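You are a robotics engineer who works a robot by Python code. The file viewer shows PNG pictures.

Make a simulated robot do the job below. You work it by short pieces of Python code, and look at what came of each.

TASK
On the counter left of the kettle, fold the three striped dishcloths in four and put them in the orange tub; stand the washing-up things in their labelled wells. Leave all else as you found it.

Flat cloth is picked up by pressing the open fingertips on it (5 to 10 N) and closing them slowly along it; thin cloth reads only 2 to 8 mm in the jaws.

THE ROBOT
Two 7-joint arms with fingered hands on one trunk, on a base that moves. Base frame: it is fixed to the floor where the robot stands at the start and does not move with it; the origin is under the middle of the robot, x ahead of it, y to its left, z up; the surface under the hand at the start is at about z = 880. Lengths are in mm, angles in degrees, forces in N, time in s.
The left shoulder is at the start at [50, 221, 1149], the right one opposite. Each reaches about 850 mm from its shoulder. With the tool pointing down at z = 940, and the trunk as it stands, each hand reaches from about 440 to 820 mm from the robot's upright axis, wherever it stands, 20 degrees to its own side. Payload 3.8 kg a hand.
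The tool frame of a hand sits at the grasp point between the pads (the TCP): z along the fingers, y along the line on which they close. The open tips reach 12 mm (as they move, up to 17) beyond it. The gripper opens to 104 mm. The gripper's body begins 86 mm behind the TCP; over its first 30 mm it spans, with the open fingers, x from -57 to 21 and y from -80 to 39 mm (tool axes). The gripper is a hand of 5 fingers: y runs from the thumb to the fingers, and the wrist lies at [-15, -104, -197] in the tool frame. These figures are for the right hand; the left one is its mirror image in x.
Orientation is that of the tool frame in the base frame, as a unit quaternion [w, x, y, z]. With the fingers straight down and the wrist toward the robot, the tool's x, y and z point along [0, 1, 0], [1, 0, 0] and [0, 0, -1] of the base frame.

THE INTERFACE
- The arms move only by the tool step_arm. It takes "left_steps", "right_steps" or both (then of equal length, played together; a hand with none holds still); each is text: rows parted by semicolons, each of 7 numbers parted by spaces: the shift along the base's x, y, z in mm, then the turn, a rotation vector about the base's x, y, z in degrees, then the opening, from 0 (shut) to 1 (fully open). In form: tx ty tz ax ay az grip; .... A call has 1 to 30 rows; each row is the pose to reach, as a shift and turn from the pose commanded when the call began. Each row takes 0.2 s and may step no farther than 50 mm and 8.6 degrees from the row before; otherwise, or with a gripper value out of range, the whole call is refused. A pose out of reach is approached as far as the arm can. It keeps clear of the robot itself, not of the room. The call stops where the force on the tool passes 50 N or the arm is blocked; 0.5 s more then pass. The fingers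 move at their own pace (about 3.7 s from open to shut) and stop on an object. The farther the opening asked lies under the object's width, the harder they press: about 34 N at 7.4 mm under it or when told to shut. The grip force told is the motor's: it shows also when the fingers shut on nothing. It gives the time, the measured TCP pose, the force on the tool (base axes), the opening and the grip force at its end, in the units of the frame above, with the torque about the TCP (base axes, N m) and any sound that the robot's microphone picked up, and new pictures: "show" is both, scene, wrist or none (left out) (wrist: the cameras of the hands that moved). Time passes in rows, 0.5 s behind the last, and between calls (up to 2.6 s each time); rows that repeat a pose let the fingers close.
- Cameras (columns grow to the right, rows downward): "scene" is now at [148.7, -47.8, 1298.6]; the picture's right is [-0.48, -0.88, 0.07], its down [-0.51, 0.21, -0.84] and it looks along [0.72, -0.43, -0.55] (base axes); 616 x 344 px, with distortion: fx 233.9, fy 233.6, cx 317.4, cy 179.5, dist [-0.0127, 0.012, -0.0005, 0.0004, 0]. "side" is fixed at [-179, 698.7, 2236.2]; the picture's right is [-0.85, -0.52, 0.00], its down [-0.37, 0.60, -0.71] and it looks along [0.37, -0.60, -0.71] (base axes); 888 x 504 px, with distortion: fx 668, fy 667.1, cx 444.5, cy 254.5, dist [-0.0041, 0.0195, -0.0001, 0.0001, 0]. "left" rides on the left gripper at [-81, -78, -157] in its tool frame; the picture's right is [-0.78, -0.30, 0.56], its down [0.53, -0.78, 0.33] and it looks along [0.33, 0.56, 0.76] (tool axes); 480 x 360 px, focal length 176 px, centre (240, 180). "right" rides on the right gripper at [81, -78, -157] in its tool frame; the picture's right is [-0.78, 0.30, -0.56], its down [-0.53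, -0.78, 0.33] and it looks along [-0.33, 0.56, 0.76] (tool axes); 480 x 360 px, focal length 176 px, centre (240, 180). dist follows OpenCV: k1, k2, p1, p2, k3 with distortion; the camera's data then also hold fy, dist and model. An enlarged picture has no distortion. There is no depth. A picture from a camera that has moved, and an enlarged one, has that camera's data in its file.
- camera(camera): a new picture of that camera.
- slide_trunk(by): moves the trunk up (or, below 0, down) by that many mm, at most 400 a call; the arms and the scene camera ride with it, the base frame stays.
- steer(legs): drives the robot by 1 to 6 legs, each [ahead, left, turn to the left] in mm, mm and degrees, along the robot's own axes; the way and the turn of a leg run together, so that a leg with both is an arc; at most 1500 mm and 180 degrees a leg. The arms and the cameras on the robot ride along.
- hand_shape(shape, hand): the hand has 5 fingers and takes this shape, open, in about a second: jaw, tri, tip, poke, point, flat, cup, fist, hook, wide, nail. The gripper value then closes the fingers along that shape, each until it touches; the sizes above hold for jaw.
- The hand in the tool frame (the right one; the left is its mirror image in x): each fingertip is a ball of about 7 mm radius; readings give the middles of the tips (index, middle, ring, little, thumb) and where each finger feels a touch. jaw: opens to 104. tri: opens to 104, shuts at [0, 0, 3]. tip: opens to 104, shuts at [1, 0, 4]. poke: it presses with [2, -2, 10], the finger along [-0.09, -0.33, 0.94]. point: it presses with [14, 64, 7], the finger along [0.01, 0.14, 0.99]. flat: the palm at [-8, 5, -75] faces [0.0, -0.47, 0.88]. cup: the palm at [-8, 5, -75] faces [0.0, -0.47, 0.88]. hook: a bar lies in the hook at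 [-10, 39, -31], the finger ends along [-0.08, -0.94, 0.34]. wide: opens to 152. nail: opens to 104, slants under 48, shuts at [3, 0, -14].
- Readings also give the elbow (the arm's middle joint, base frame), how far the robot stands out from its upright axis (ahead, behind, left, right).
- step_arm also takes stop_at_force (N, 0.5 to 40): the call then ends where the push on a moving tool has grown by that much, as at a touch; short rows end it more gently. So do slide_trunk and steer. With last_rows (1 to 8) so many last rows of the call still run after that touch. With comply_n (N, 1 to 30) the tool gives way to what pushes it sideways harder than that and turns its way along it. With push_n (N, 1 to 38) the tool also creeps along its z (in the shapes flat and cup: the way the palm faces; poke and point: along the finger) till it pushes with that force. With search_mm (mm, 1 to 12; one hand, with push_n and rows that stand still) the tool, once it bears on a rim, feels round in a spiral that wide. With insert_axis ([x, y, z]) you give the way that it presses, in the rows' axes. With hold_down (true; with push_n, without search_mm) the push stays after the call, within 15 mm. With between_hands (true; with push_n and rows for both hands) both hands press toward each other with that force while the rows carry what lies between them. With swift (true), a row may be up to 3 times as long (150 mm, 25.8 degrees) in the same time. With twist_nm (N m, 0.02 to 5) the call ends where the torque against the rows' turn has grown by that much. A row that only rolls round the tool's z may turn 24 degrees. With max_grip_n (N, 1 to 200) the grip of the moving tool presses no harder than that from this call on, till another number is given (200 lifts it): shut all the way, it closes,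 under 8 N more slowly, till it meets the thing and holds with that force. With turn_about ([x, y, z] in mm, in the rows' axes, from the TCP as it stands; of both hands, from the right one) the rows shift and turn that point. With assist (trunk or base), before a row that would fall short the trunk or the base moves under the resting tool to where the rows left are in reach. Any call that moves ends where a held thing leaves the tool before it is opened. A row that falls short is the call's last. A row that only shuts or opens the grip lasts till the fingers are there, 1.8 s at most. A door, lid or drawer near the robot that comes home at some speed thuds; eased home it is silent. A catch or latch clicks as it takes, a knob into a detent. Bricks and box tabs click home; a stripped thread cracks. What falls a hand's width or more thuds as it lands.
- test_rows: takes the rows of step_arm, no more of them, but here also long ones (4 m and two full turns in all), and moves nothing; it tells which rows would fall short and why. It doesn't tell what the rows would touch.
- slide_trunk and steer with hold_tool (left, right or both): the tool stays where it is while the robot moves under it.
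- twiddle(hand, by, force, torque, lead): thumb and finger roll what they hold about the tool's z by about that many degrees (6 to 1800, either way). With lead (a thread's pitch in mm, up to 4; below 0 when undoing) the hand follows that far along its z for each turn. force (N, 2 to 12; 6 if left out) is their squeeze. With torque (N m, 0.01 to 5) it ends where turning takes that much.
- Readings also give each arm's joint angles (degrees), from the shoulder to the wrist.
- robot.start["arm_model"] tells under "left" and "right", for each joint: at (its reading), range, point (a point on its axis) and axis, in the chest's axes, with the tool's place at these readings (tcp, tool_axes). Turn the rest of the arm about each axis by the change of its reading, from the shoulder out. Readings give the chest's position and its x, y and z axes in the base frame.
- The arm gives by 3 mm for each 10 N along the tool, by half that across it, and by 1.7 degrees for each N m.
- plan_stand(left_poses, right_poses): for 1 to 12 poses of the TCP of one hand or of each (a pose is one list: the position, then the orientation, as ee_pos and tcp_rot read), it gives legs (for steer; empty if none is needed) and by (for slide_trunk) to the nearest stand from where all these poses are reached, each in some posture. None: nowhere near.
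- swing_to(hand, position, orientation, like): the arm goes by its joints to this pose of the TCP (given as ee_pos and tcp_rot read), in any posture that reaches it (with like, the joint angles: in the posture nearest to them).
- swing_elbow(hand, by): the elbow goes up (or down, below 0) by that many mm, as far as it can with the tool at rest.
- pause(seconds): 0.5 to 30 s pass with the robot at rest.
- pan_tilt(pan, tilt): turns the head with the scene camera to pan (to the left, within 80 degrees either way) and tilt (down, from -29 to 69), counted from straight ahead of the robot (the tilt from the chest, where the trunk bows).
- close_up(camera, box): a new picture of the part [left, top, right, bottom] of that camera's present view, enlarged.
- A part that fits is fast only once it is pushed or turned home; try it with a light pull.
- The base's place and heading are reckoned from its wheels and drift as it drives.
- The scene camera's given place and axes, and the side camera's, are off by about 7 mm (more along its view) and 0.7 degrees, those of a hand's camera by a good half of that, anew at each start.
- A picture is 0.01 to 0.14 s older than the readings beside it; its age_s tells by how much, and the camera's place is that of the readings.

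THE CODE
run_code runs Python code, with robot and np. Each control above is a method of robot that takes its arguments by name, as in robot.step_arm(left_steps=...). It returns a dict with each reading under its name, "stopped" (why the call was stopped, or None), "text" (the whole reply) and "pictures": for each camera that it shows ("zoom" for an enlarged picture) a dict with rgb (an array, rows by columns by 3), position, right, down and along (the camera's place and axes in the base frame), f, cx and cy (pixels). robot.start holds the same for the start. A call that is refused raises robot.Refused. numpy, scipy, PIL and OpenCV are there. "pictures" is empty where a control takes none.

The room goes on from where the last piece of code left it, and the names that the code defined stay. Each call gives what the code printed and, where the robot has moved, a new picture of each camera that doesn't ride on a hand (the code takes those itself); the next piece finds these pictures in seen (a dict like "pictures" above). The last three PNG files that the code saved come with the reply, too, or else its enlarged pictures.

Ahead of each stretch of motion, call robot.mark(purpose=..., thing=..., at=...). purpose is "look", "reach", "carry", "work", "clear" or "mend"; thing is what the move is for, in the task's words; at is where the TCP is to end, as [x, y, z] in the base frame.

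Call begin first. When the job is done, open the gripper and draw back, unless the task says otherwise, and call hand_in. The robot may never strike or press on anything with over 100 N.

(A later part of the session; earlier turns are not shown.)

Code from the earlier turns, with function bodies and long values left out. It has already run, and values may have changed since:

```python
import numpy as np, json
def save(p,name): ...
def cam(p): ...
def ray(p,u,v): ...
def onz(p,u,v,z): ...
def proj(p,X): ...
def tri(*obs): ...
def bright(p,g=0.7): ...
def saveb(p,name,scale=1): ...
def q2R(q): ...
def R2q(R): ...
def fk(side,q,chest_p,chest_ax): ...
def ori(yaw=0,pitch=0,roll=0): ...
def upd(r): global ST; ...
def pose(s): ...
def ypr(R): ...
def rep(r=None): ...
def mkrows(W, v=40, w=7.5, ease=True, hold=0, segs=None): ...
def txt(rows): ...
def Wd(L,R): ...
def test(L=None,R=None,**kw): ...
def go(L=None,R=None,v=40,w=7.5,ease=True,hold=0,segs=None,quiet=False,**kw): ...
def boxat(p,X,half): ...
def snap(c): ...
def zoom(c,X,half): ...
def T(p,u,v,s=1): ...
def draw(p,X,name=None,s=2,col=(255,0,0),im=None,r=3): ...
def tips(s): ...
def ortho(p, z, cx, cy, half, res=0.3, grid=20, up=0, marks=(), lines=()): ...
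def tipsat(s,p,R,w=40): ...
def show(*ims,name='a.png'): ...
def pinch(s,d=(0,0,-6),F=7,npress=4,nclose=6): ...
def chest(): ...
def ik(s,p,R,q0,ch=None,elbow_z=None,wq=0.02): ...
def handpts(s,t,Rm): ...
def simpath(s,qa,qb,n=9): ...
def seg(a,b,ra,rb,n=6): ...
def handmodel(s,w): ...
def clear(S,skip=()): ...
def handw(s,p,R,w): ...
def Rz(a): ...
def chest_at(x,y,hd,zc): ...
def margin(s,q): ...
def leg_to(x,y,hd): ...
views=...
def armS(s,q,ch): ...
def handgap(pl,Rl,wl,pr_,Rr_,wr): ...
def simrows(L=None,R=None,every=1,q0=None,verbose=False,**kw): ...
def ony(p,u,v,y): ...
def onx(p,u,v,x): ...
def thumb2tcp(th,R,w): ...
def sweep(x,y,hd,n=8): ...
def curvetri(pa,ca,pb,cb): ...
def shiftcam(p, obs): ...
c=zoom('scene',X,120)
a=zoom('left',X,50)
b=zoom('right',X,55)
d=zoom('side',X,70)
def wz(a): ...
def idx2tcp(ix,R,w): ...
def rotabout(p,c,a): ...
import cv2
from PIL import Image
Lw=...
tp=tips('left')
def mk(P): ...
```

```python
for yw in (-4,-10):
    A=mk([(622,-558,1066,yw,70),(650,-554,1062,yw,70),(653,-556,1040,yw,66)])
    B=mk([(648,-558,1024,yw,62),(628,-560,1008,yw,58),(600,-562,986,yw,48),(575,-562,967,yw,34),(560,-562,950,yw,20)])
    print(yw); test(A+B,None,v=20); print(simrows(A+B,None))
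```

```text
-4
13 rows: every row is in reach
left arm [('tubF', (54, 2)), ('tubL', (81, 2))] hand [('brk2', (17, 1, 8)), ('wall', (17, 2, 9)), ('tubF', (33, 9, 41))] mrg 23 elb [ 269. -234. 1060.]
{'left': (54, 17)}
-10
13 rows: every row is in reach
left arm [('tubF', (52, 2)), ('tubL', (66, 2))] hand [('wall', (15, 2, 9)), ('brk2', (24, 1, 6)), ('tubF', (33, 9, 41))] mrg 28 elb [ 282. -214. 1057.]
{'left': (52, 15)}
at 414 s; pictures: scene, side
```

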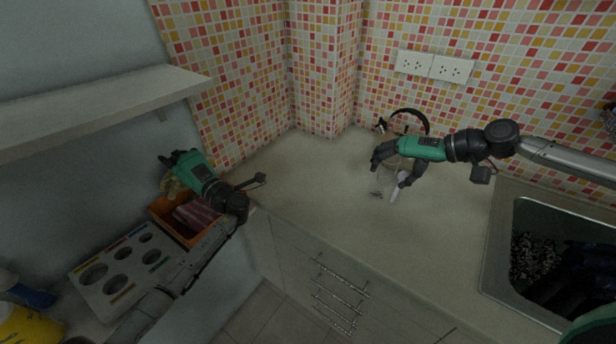

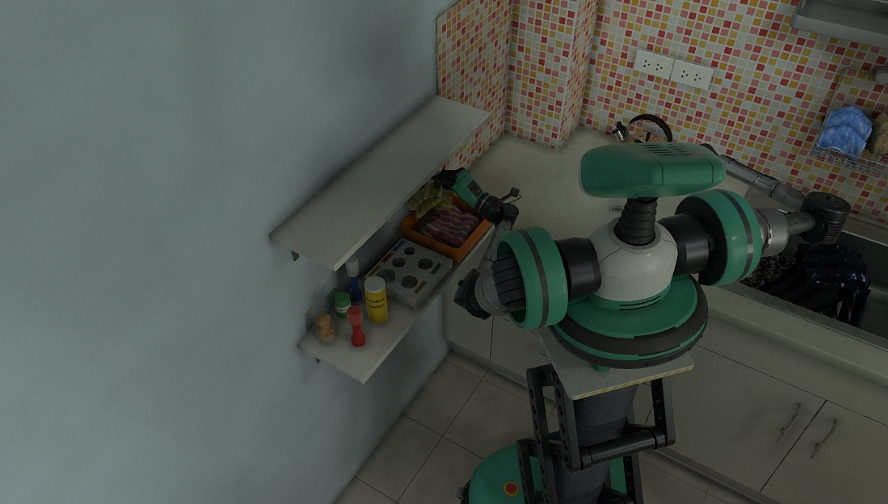

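```python
yw=-4
A=mk([(622,-556,1062,yw,70),(646,-552,1058,yw,70),(650,-555,1042,yw,66)])
print(simrows(A,None))
r=go(A,None,v=14)
views([630,-560,965],110,110,110)
```

```text
left arm [('tubF', (57, 1)), ('tubL', (82, 1))] hand [('wall', (19, 1, 9)), ('brk2', (23, 0, 7)), ('tubF', (60, 1, 64))] mrg 32 elb [ 314. -221. 1079.]
{'left': (57, 19)}
  | left joints allow a turn about the tool's z of: [220.0, -50.0]
L [ 649.7 -555.4 1041.7] ypr [-4.5 65.7  0.9] F [-0.8, -0.7, 0.2] w 0.0 gf 13.6 elb [313.0, -221.0, 1079.0] q [37, 9, -41, 61, -76, -70, 99]
R [ 149.8 -800.  1058.1] ypr [ 8.2 22.1 -0.1] F [0.5, 0.3, 0.0] w 63.7 gf 0.1 elb [-303.8, -682.8, 1246.9] q [10, 80, -19, 105, 124, -38, -57]
t 415.9 base [-3.7, -270.9, -41.8] trunk [-374.0, 82.0] chest [-22.4, -254.9, 1303.9]
at 416 s; pictures: scene, side, a.png, b.png
```

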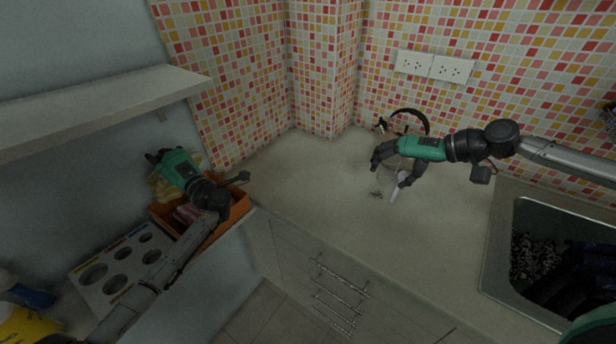

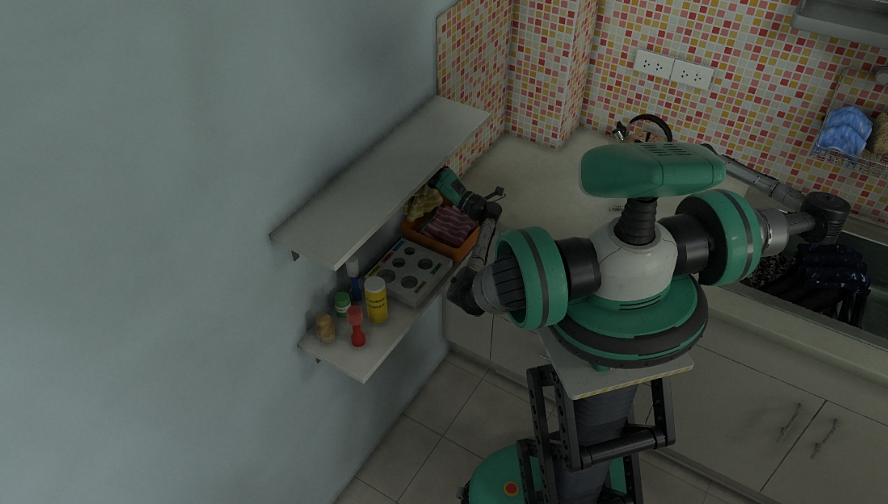

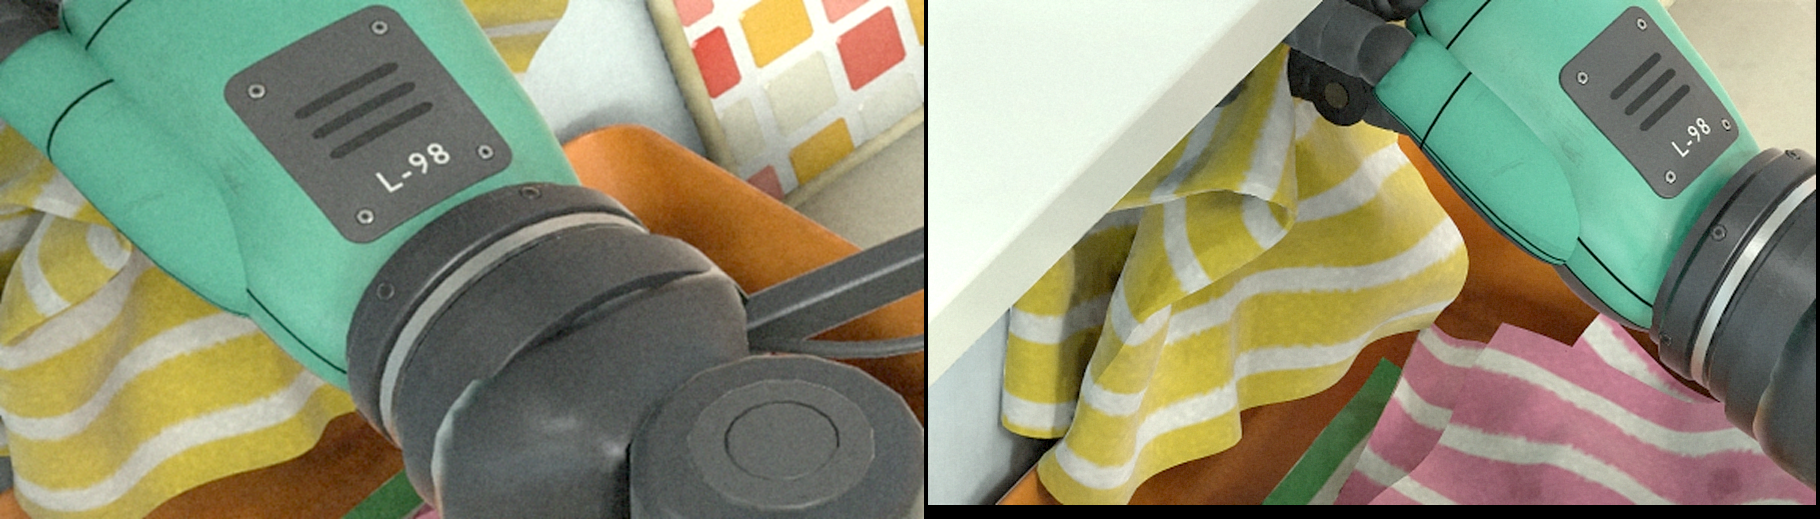

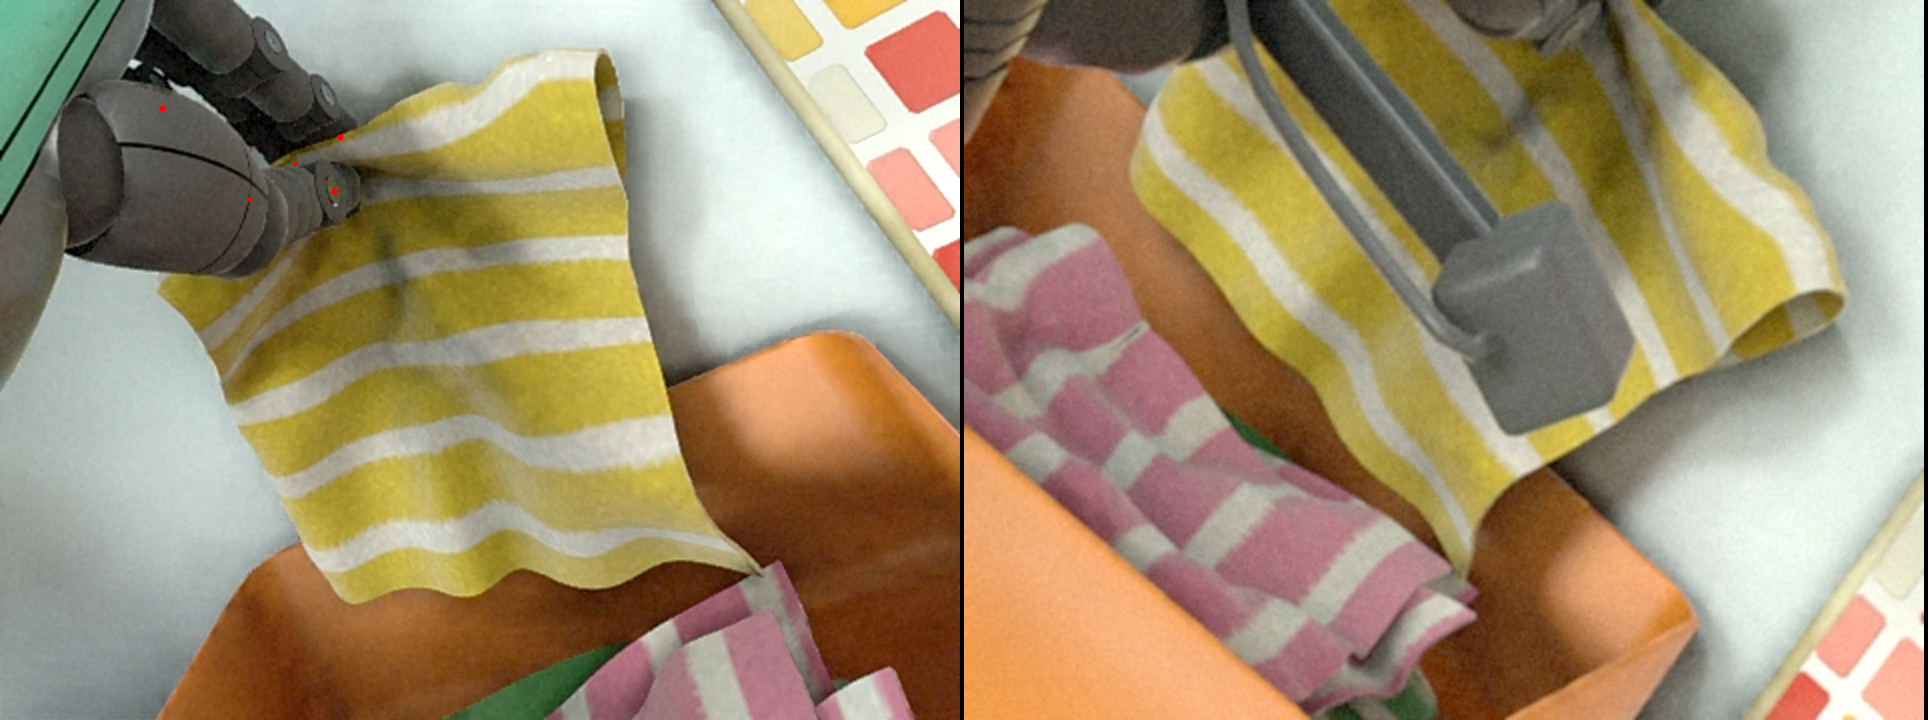

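```python
B=mk([(648,-557,1027,yw,62),(630,-559,1010,yw,58),(602,-561,988,yw,48),(578,-562,970,yw,35)])
r=go(B,None,v=14)
views([610,-560,945],110,110,110)
```

```text
| left joints allow a turn about the tool's z of: [180.0, -70.0]
L [ 577.4 -561.7  970. ] ypr [-4.  35.4 -0.4] F [-0.3, -0.5, 0.0] w 0.0 gf 14.1 elb [293.9, -214.2, 1063.0] q [32, 8, -39, 76, -46, -76, 79]
R [ 149.8 -799.9 1058.2] ypr [ 8.2 22.1 -0.1] F [0.7, 0.0, 0.2] w 63.7 gf 0.0 elb [-303.8, -682.8, 1246.9] q [10, 80, -19, 105, 124, -38, -57]
t 418.2 base [-3.6, -270.9, -41.8] trunk [-374.0, 82.0] chest [-22.4, -254.8, 1303.5]
at 418 s; pictures: scene, side, a.png, b.png
```

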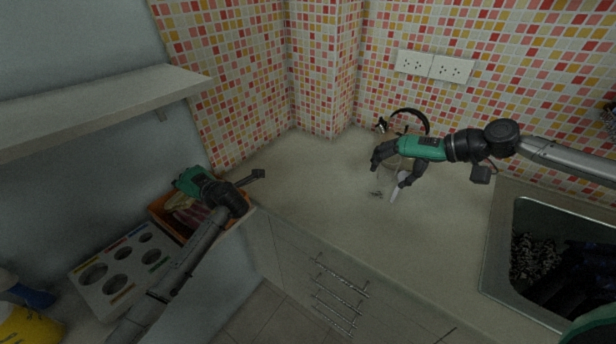

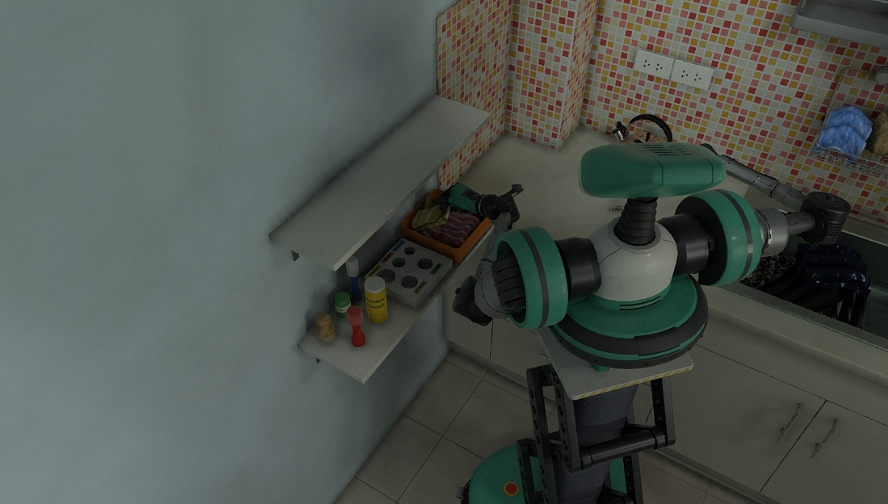

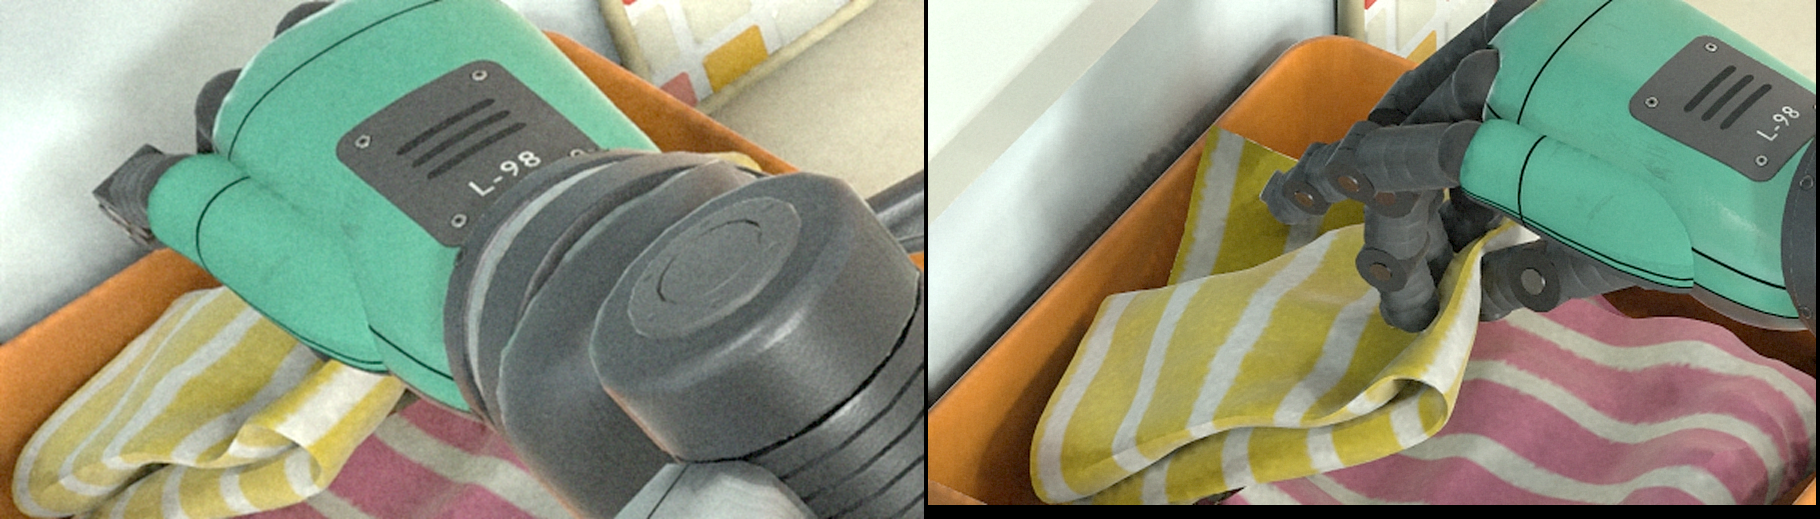

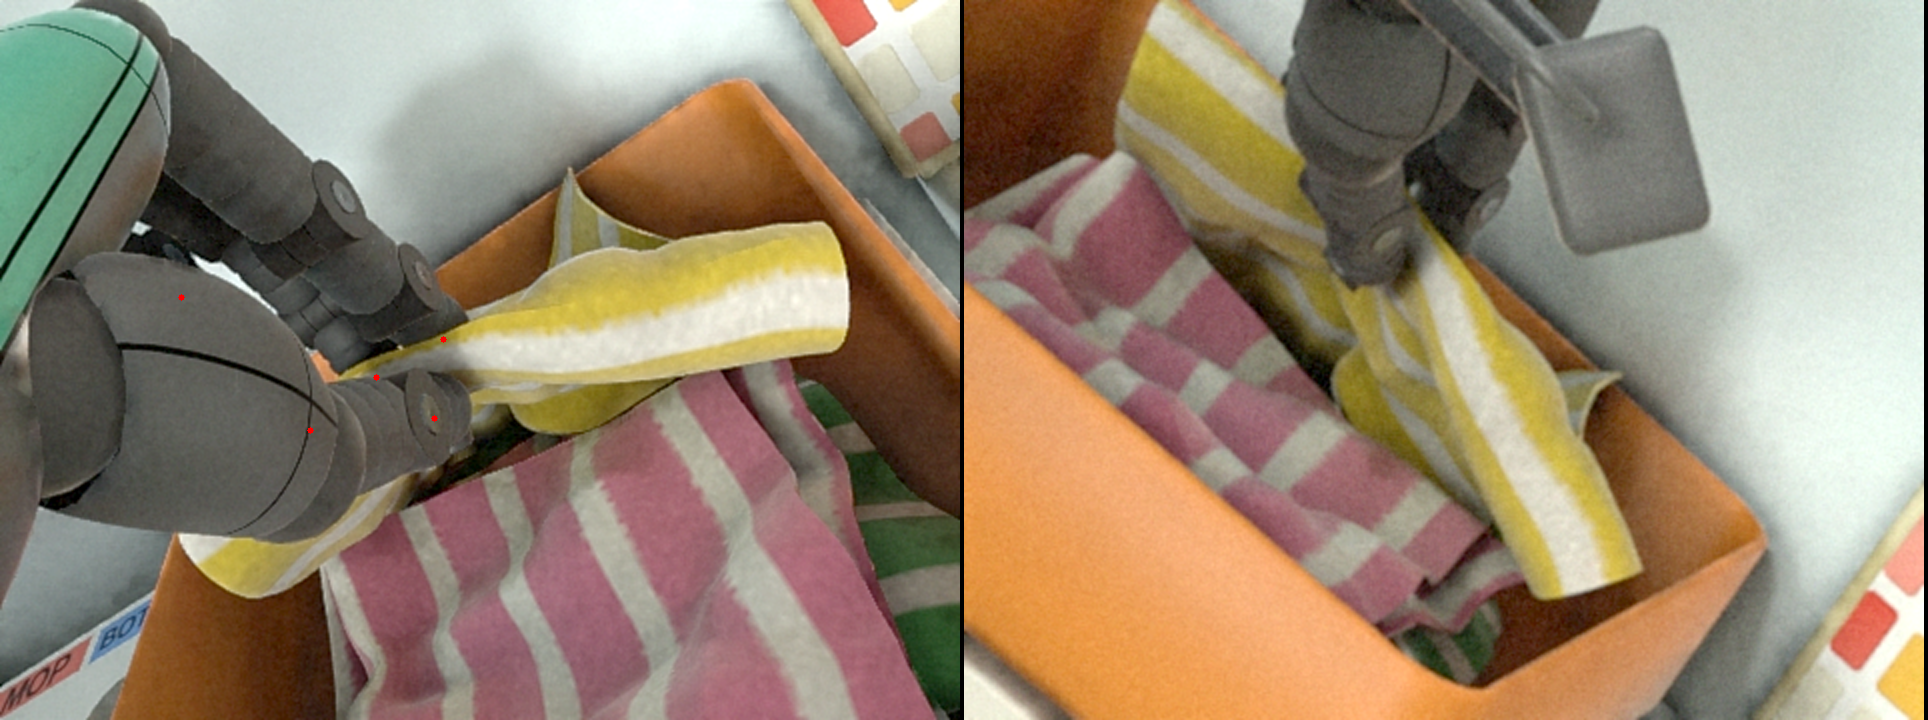

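```python
B=mk([(560,-560,960,-3,28),(544,-558,950,-2,22)])
print(simrows(B,None))
r=go(B,None,v=12)
views([590,-560,940],110,110,110)
```

```text
left arm [('tubF', (134, 0)), ('ushelf', (152, 1))] hand [('tubF', (22, 1, 40)), ('lshelf', (59, 1, 36)), ('tubL', (63, 1, 27))] mrg 27 elb [ 280. -223. 1060.]
{'left': (134, 22)}
  | left joints allow a turn about the tool's z of: [170.0, -70.0]
L [ 544.8 -557.7  950. ] ypr [-1.7 21.6 -0.1] F [-0.2, -0.2, -0.1] w 0.0 gf 14.0 elb [302.2, -216.8, 1070.1] q [34, 8, -40, 78, -30, -84, 76]
R [ 150.  -799.9 1058.3] ypr [ 8.2 22.1 -0.1] F [0.6, 0.3, 0.3] w 63.7 gf 0.0 elb [-303.8, -682.8, 1246.9] q [10, 80, -19, 105, 124, -38, -57]
t 419.8 base [-3.7, -270.9, -41.8] trunk [-374.0, 82.0] chest [-22.4, -254.6, 1304.4]
at 420 s; pictures: scene, side, a.png, b.png
```

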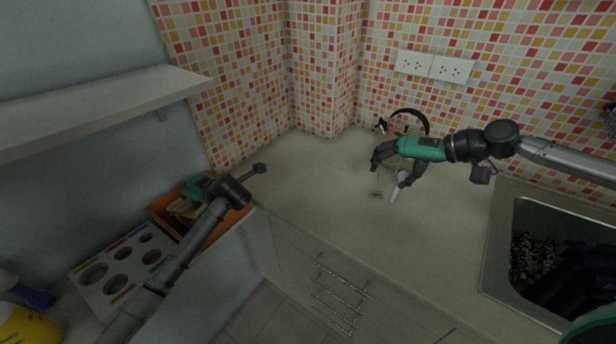

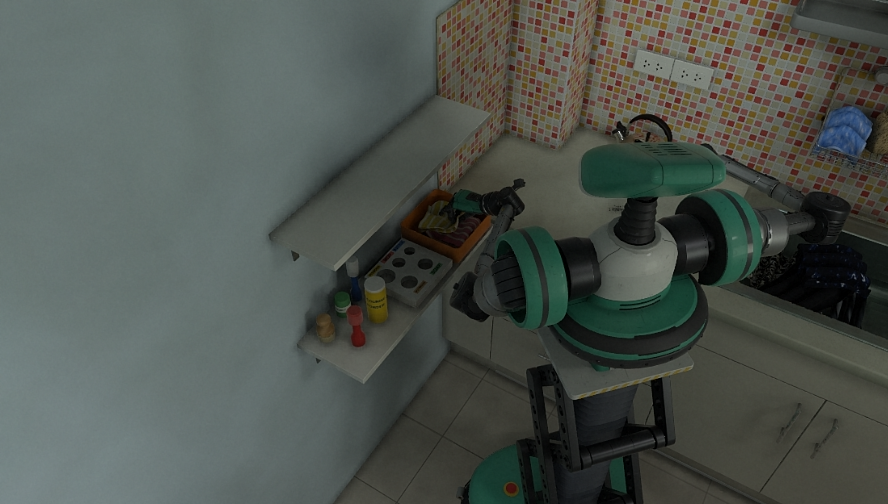

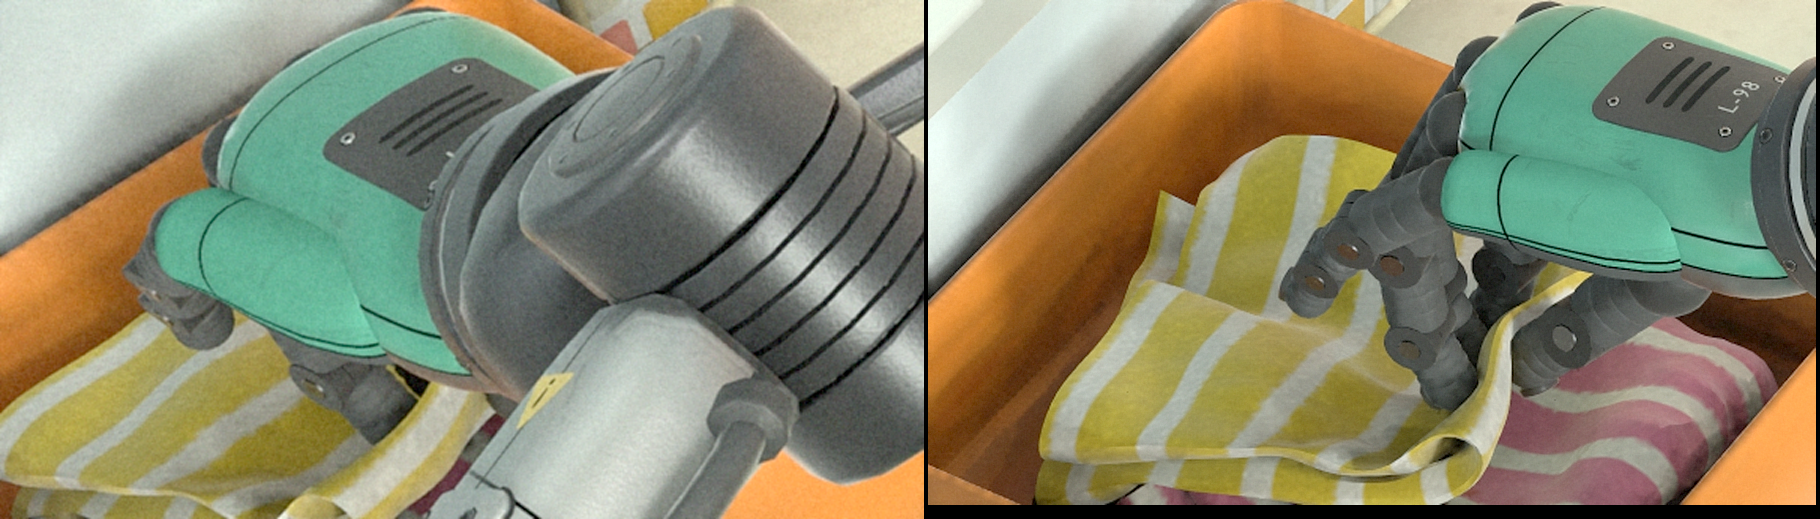

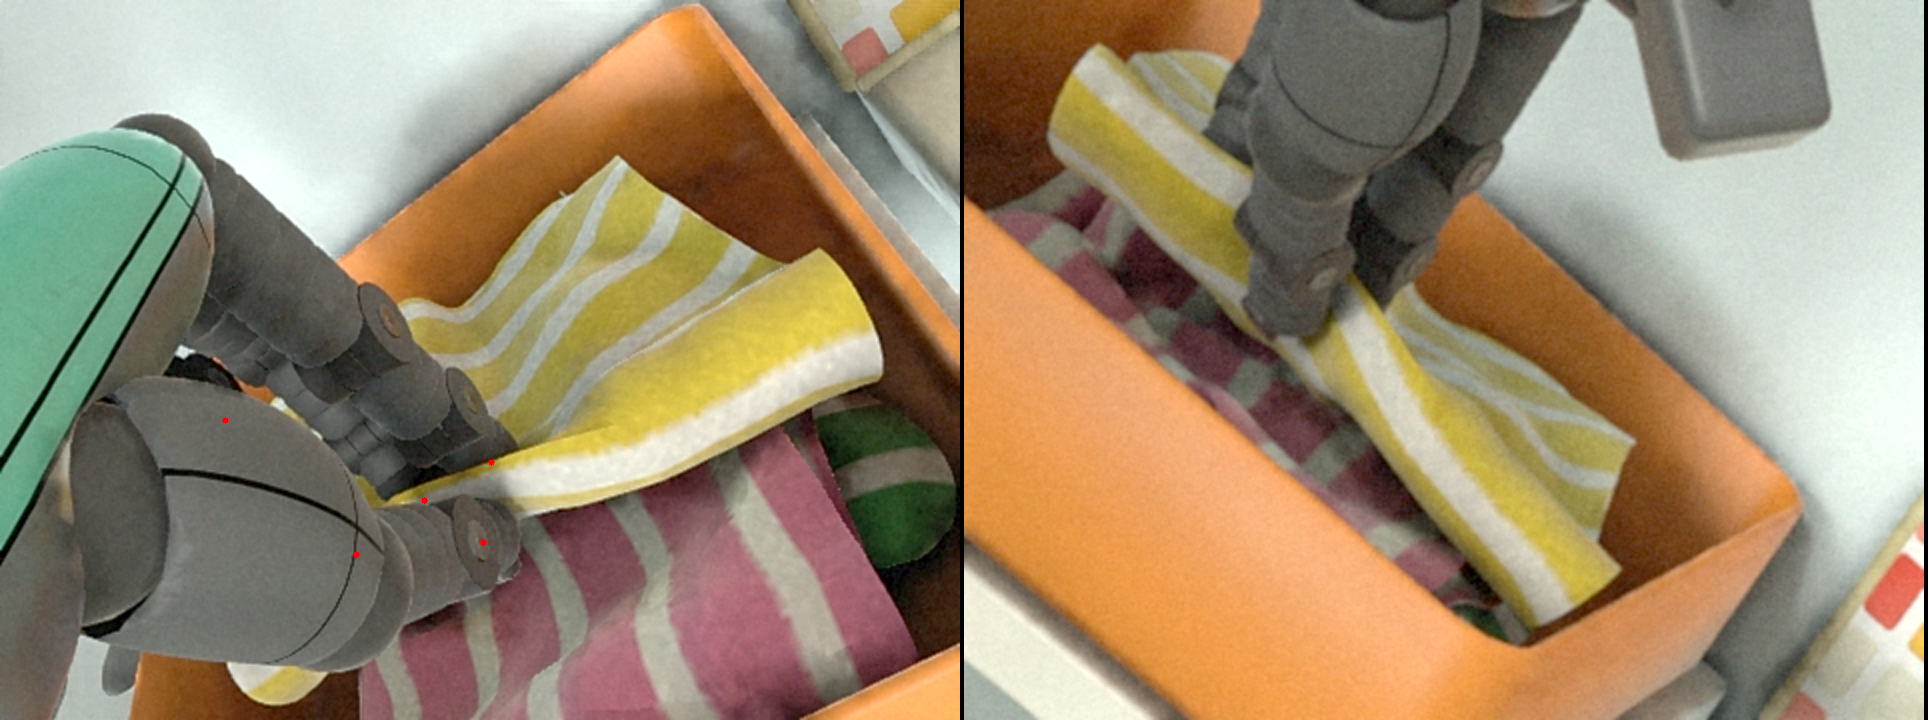

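```python
Lw=[(np.array([541,-555,950.]),ori(-3,14),0.16),(np.array([535,-553,958.]),ori(-4,7),0.33),(np.array([530,-553,992.]),ori(-6,12),0.40),(np.array([520,-553,1015.]),ori(-8,20),0.45)]
test(Lw,None,segs=[3,3,2,2]); print(simrows(Lw,None))
robot.mark(purpose='clear',thing='yellow striped dishcloth (folded)',at=[520,-553,1015])
r=go(Lw,None,segs=[3,3,2,2],ease=False)
views([580,-555,935],115,115,115)
```

```text
11 rows: every row is in reach
left arm [('ushelf', (92, 2)), ('tubF', (147, 0))] hand [('tubF', (18, 1, 37)), ('lshelf', (59, 0, 36)), ('tubL', (61, 1, 27))] mrg 24 elb [ 311. -203. 1071.]
{'left': (92, 18)}
  | left joints allow a turn about the tool's z of: [200.0, -110.0]
L [ 519.2 -553.4 1015.4] ypr [-8.1 20.1 -0. ] F [-0.2, -0.1, -0.2] w 45.8 gf 0.1 elb [328.1, -197.2, 1081.1] q [36, 15, -43, 94, -20, -92, 69]
R [ 149.8 -799.8 1058.3] ypr [ 8.2 22.1 -0.1] F [0.5, 0.3, 0.5] w 63.7 gf 0.1 elb [-303.8, -682.8, 1246.9] q [10, 80, -19, 105, 124, -38, -57]
t 422.4 base [-3.7, -270.9, -41.8] trunk [-374.0, 82.0] chest [-22.6, -254.5, 1304.4]
at 422 s; pictures: scene, side, a.png, b.png
```

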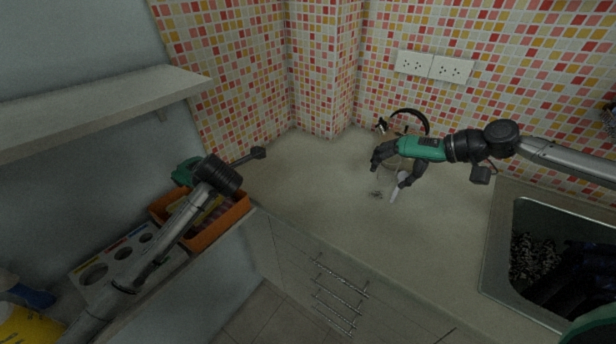

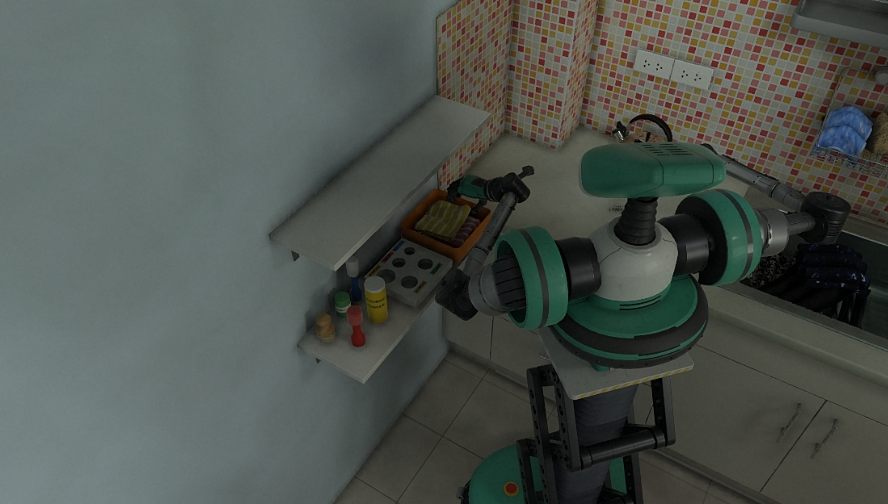

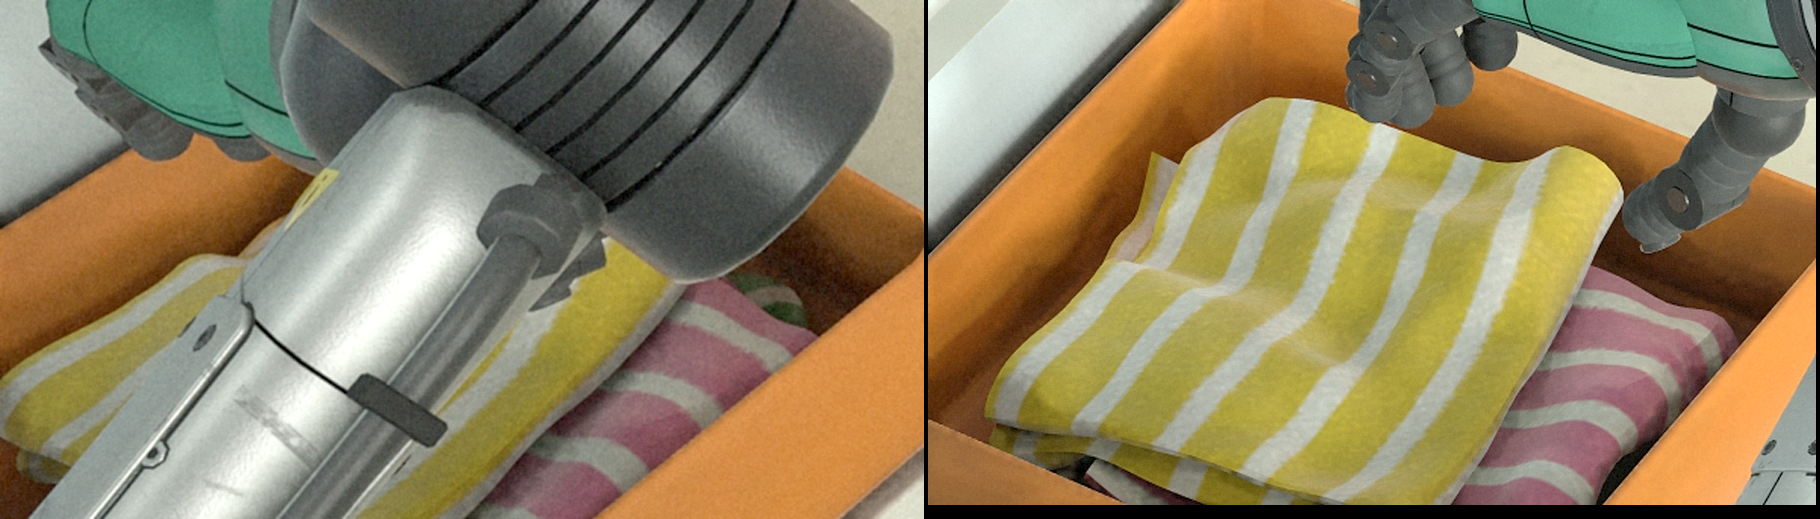

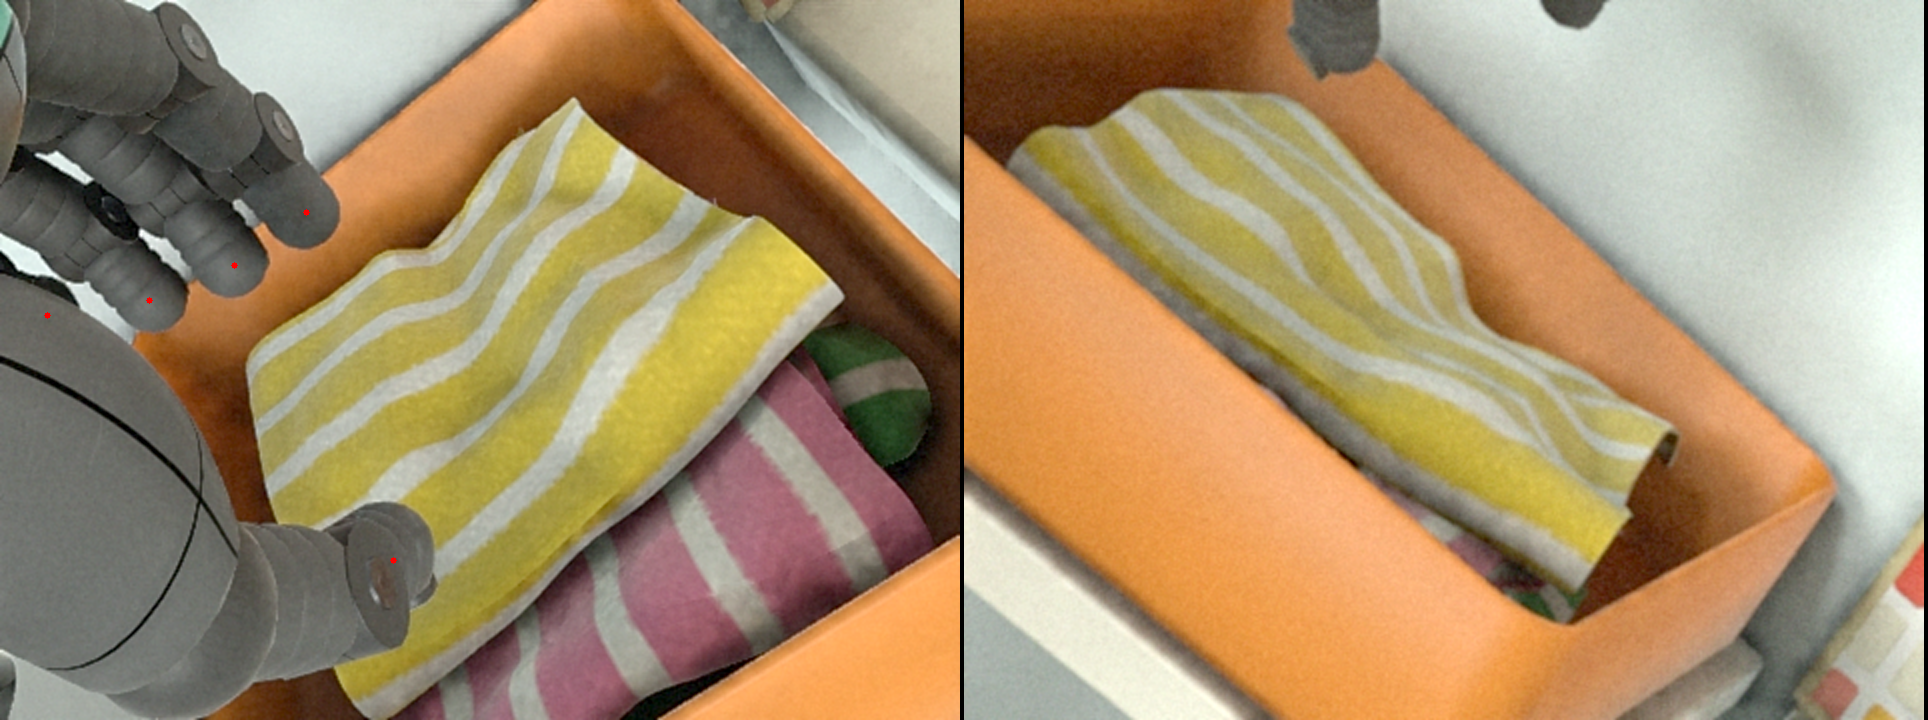

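```python
tp=tips('left')
b2=shiftcam(b,[(tp[4],((1340-964)/2,42/2))])
d2=shiftcam(d,[(tp[4],((1652-928),222)),(tp[0],((1490-928),45))])
for k,(u,v),(u2,v2),(u3,v3) in [('fold right',(843,297),(1583,590),(1622,195)),('s5 right',(755,217),(1630,512),(1545,160)),('far right',(577,99),(1675,432),(1270,98)),('s3 right',(628,150),(1650,460),(1385,125)),('far left',(250,355),(1300,100),(1000,385)),('s3 left',(268,488),(1165,92),(1165,445)),('rim',(688,2),(1835,485),(1300,0))]:
    print(k,tri(T(a,u,v,2),T(b2,u2-964,v2,2)),tri(T(a,u,v,2),T(d2,u3-928,v3,1)))
```

```text
shift [ 1.8 -9.1 -5.4]
shift [ 1.7 -6.7  5. ]
fold right (array([ 543.5, -627.3,  924.2]), [0.9, 0.9]) (array([ 543.3, -628.2,  926.5]), [0.8, 0.8])
s5 right (array([ 560.4, -623.6,  939.7]), [1.4, 1.4]) (array([ 566.2, -624.9,  932.9]), [1.0, 1.0])
far right (array([ 632.7, -607.9,  935.4]), [3.2, 3.2]) (array([ 642.6, -610.3,  929.8]), [0.0, 0.0])
s3 right (array([ 606.5, -611.1,  934.7]), [1.8, 1.8]) (array([ 608. , -612.6,  934.3]), [0.2, 0.2])
far left (array([ 639. , -488.6,  932. ]), [1.6, 1.6]) (array([ 647.8, -485. ,  923.1]), [1.8, 1.8])
s3 left (array([ 594.6, -481.2,  928.1]), [2.8, 2.8]) (array([ 595.4, -483.5,  926.9]), [0.3, 0.3])
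rim (array([ 612.7, -646.6,  957.4]), [1.8, 1.8]) (array([ 658.1, -651.9,  923.9]), [2.9, 2.9])
at 422 s; pictures: none, as the robot has not moved
```

```python
z1=zoom('side',[595,-115,945],135); z2=zoom('side',[575,-330,905],125)
show(z1,z2,name='c.png') if False else None
def big(p,s=1.0):
    im=bright(p)
    return cv2.resize(im,None,fx=s,fy=s,interpolation=cv2.INTER_CUBIC)
Image.fromarray(big(z1,1.7)).save('c.png'); Image.fromarray(big(z2,1.7)).save('d.png')
print(z1['rgb'].shape,z1['f'],z2['f'])
r=robot.camera(camera='scene'); print(r['text'][:1500])
```

```text
(505, 888, 3) 5520.0 6469.9
taken
at 422 s; pictures: c.png, d.png
```

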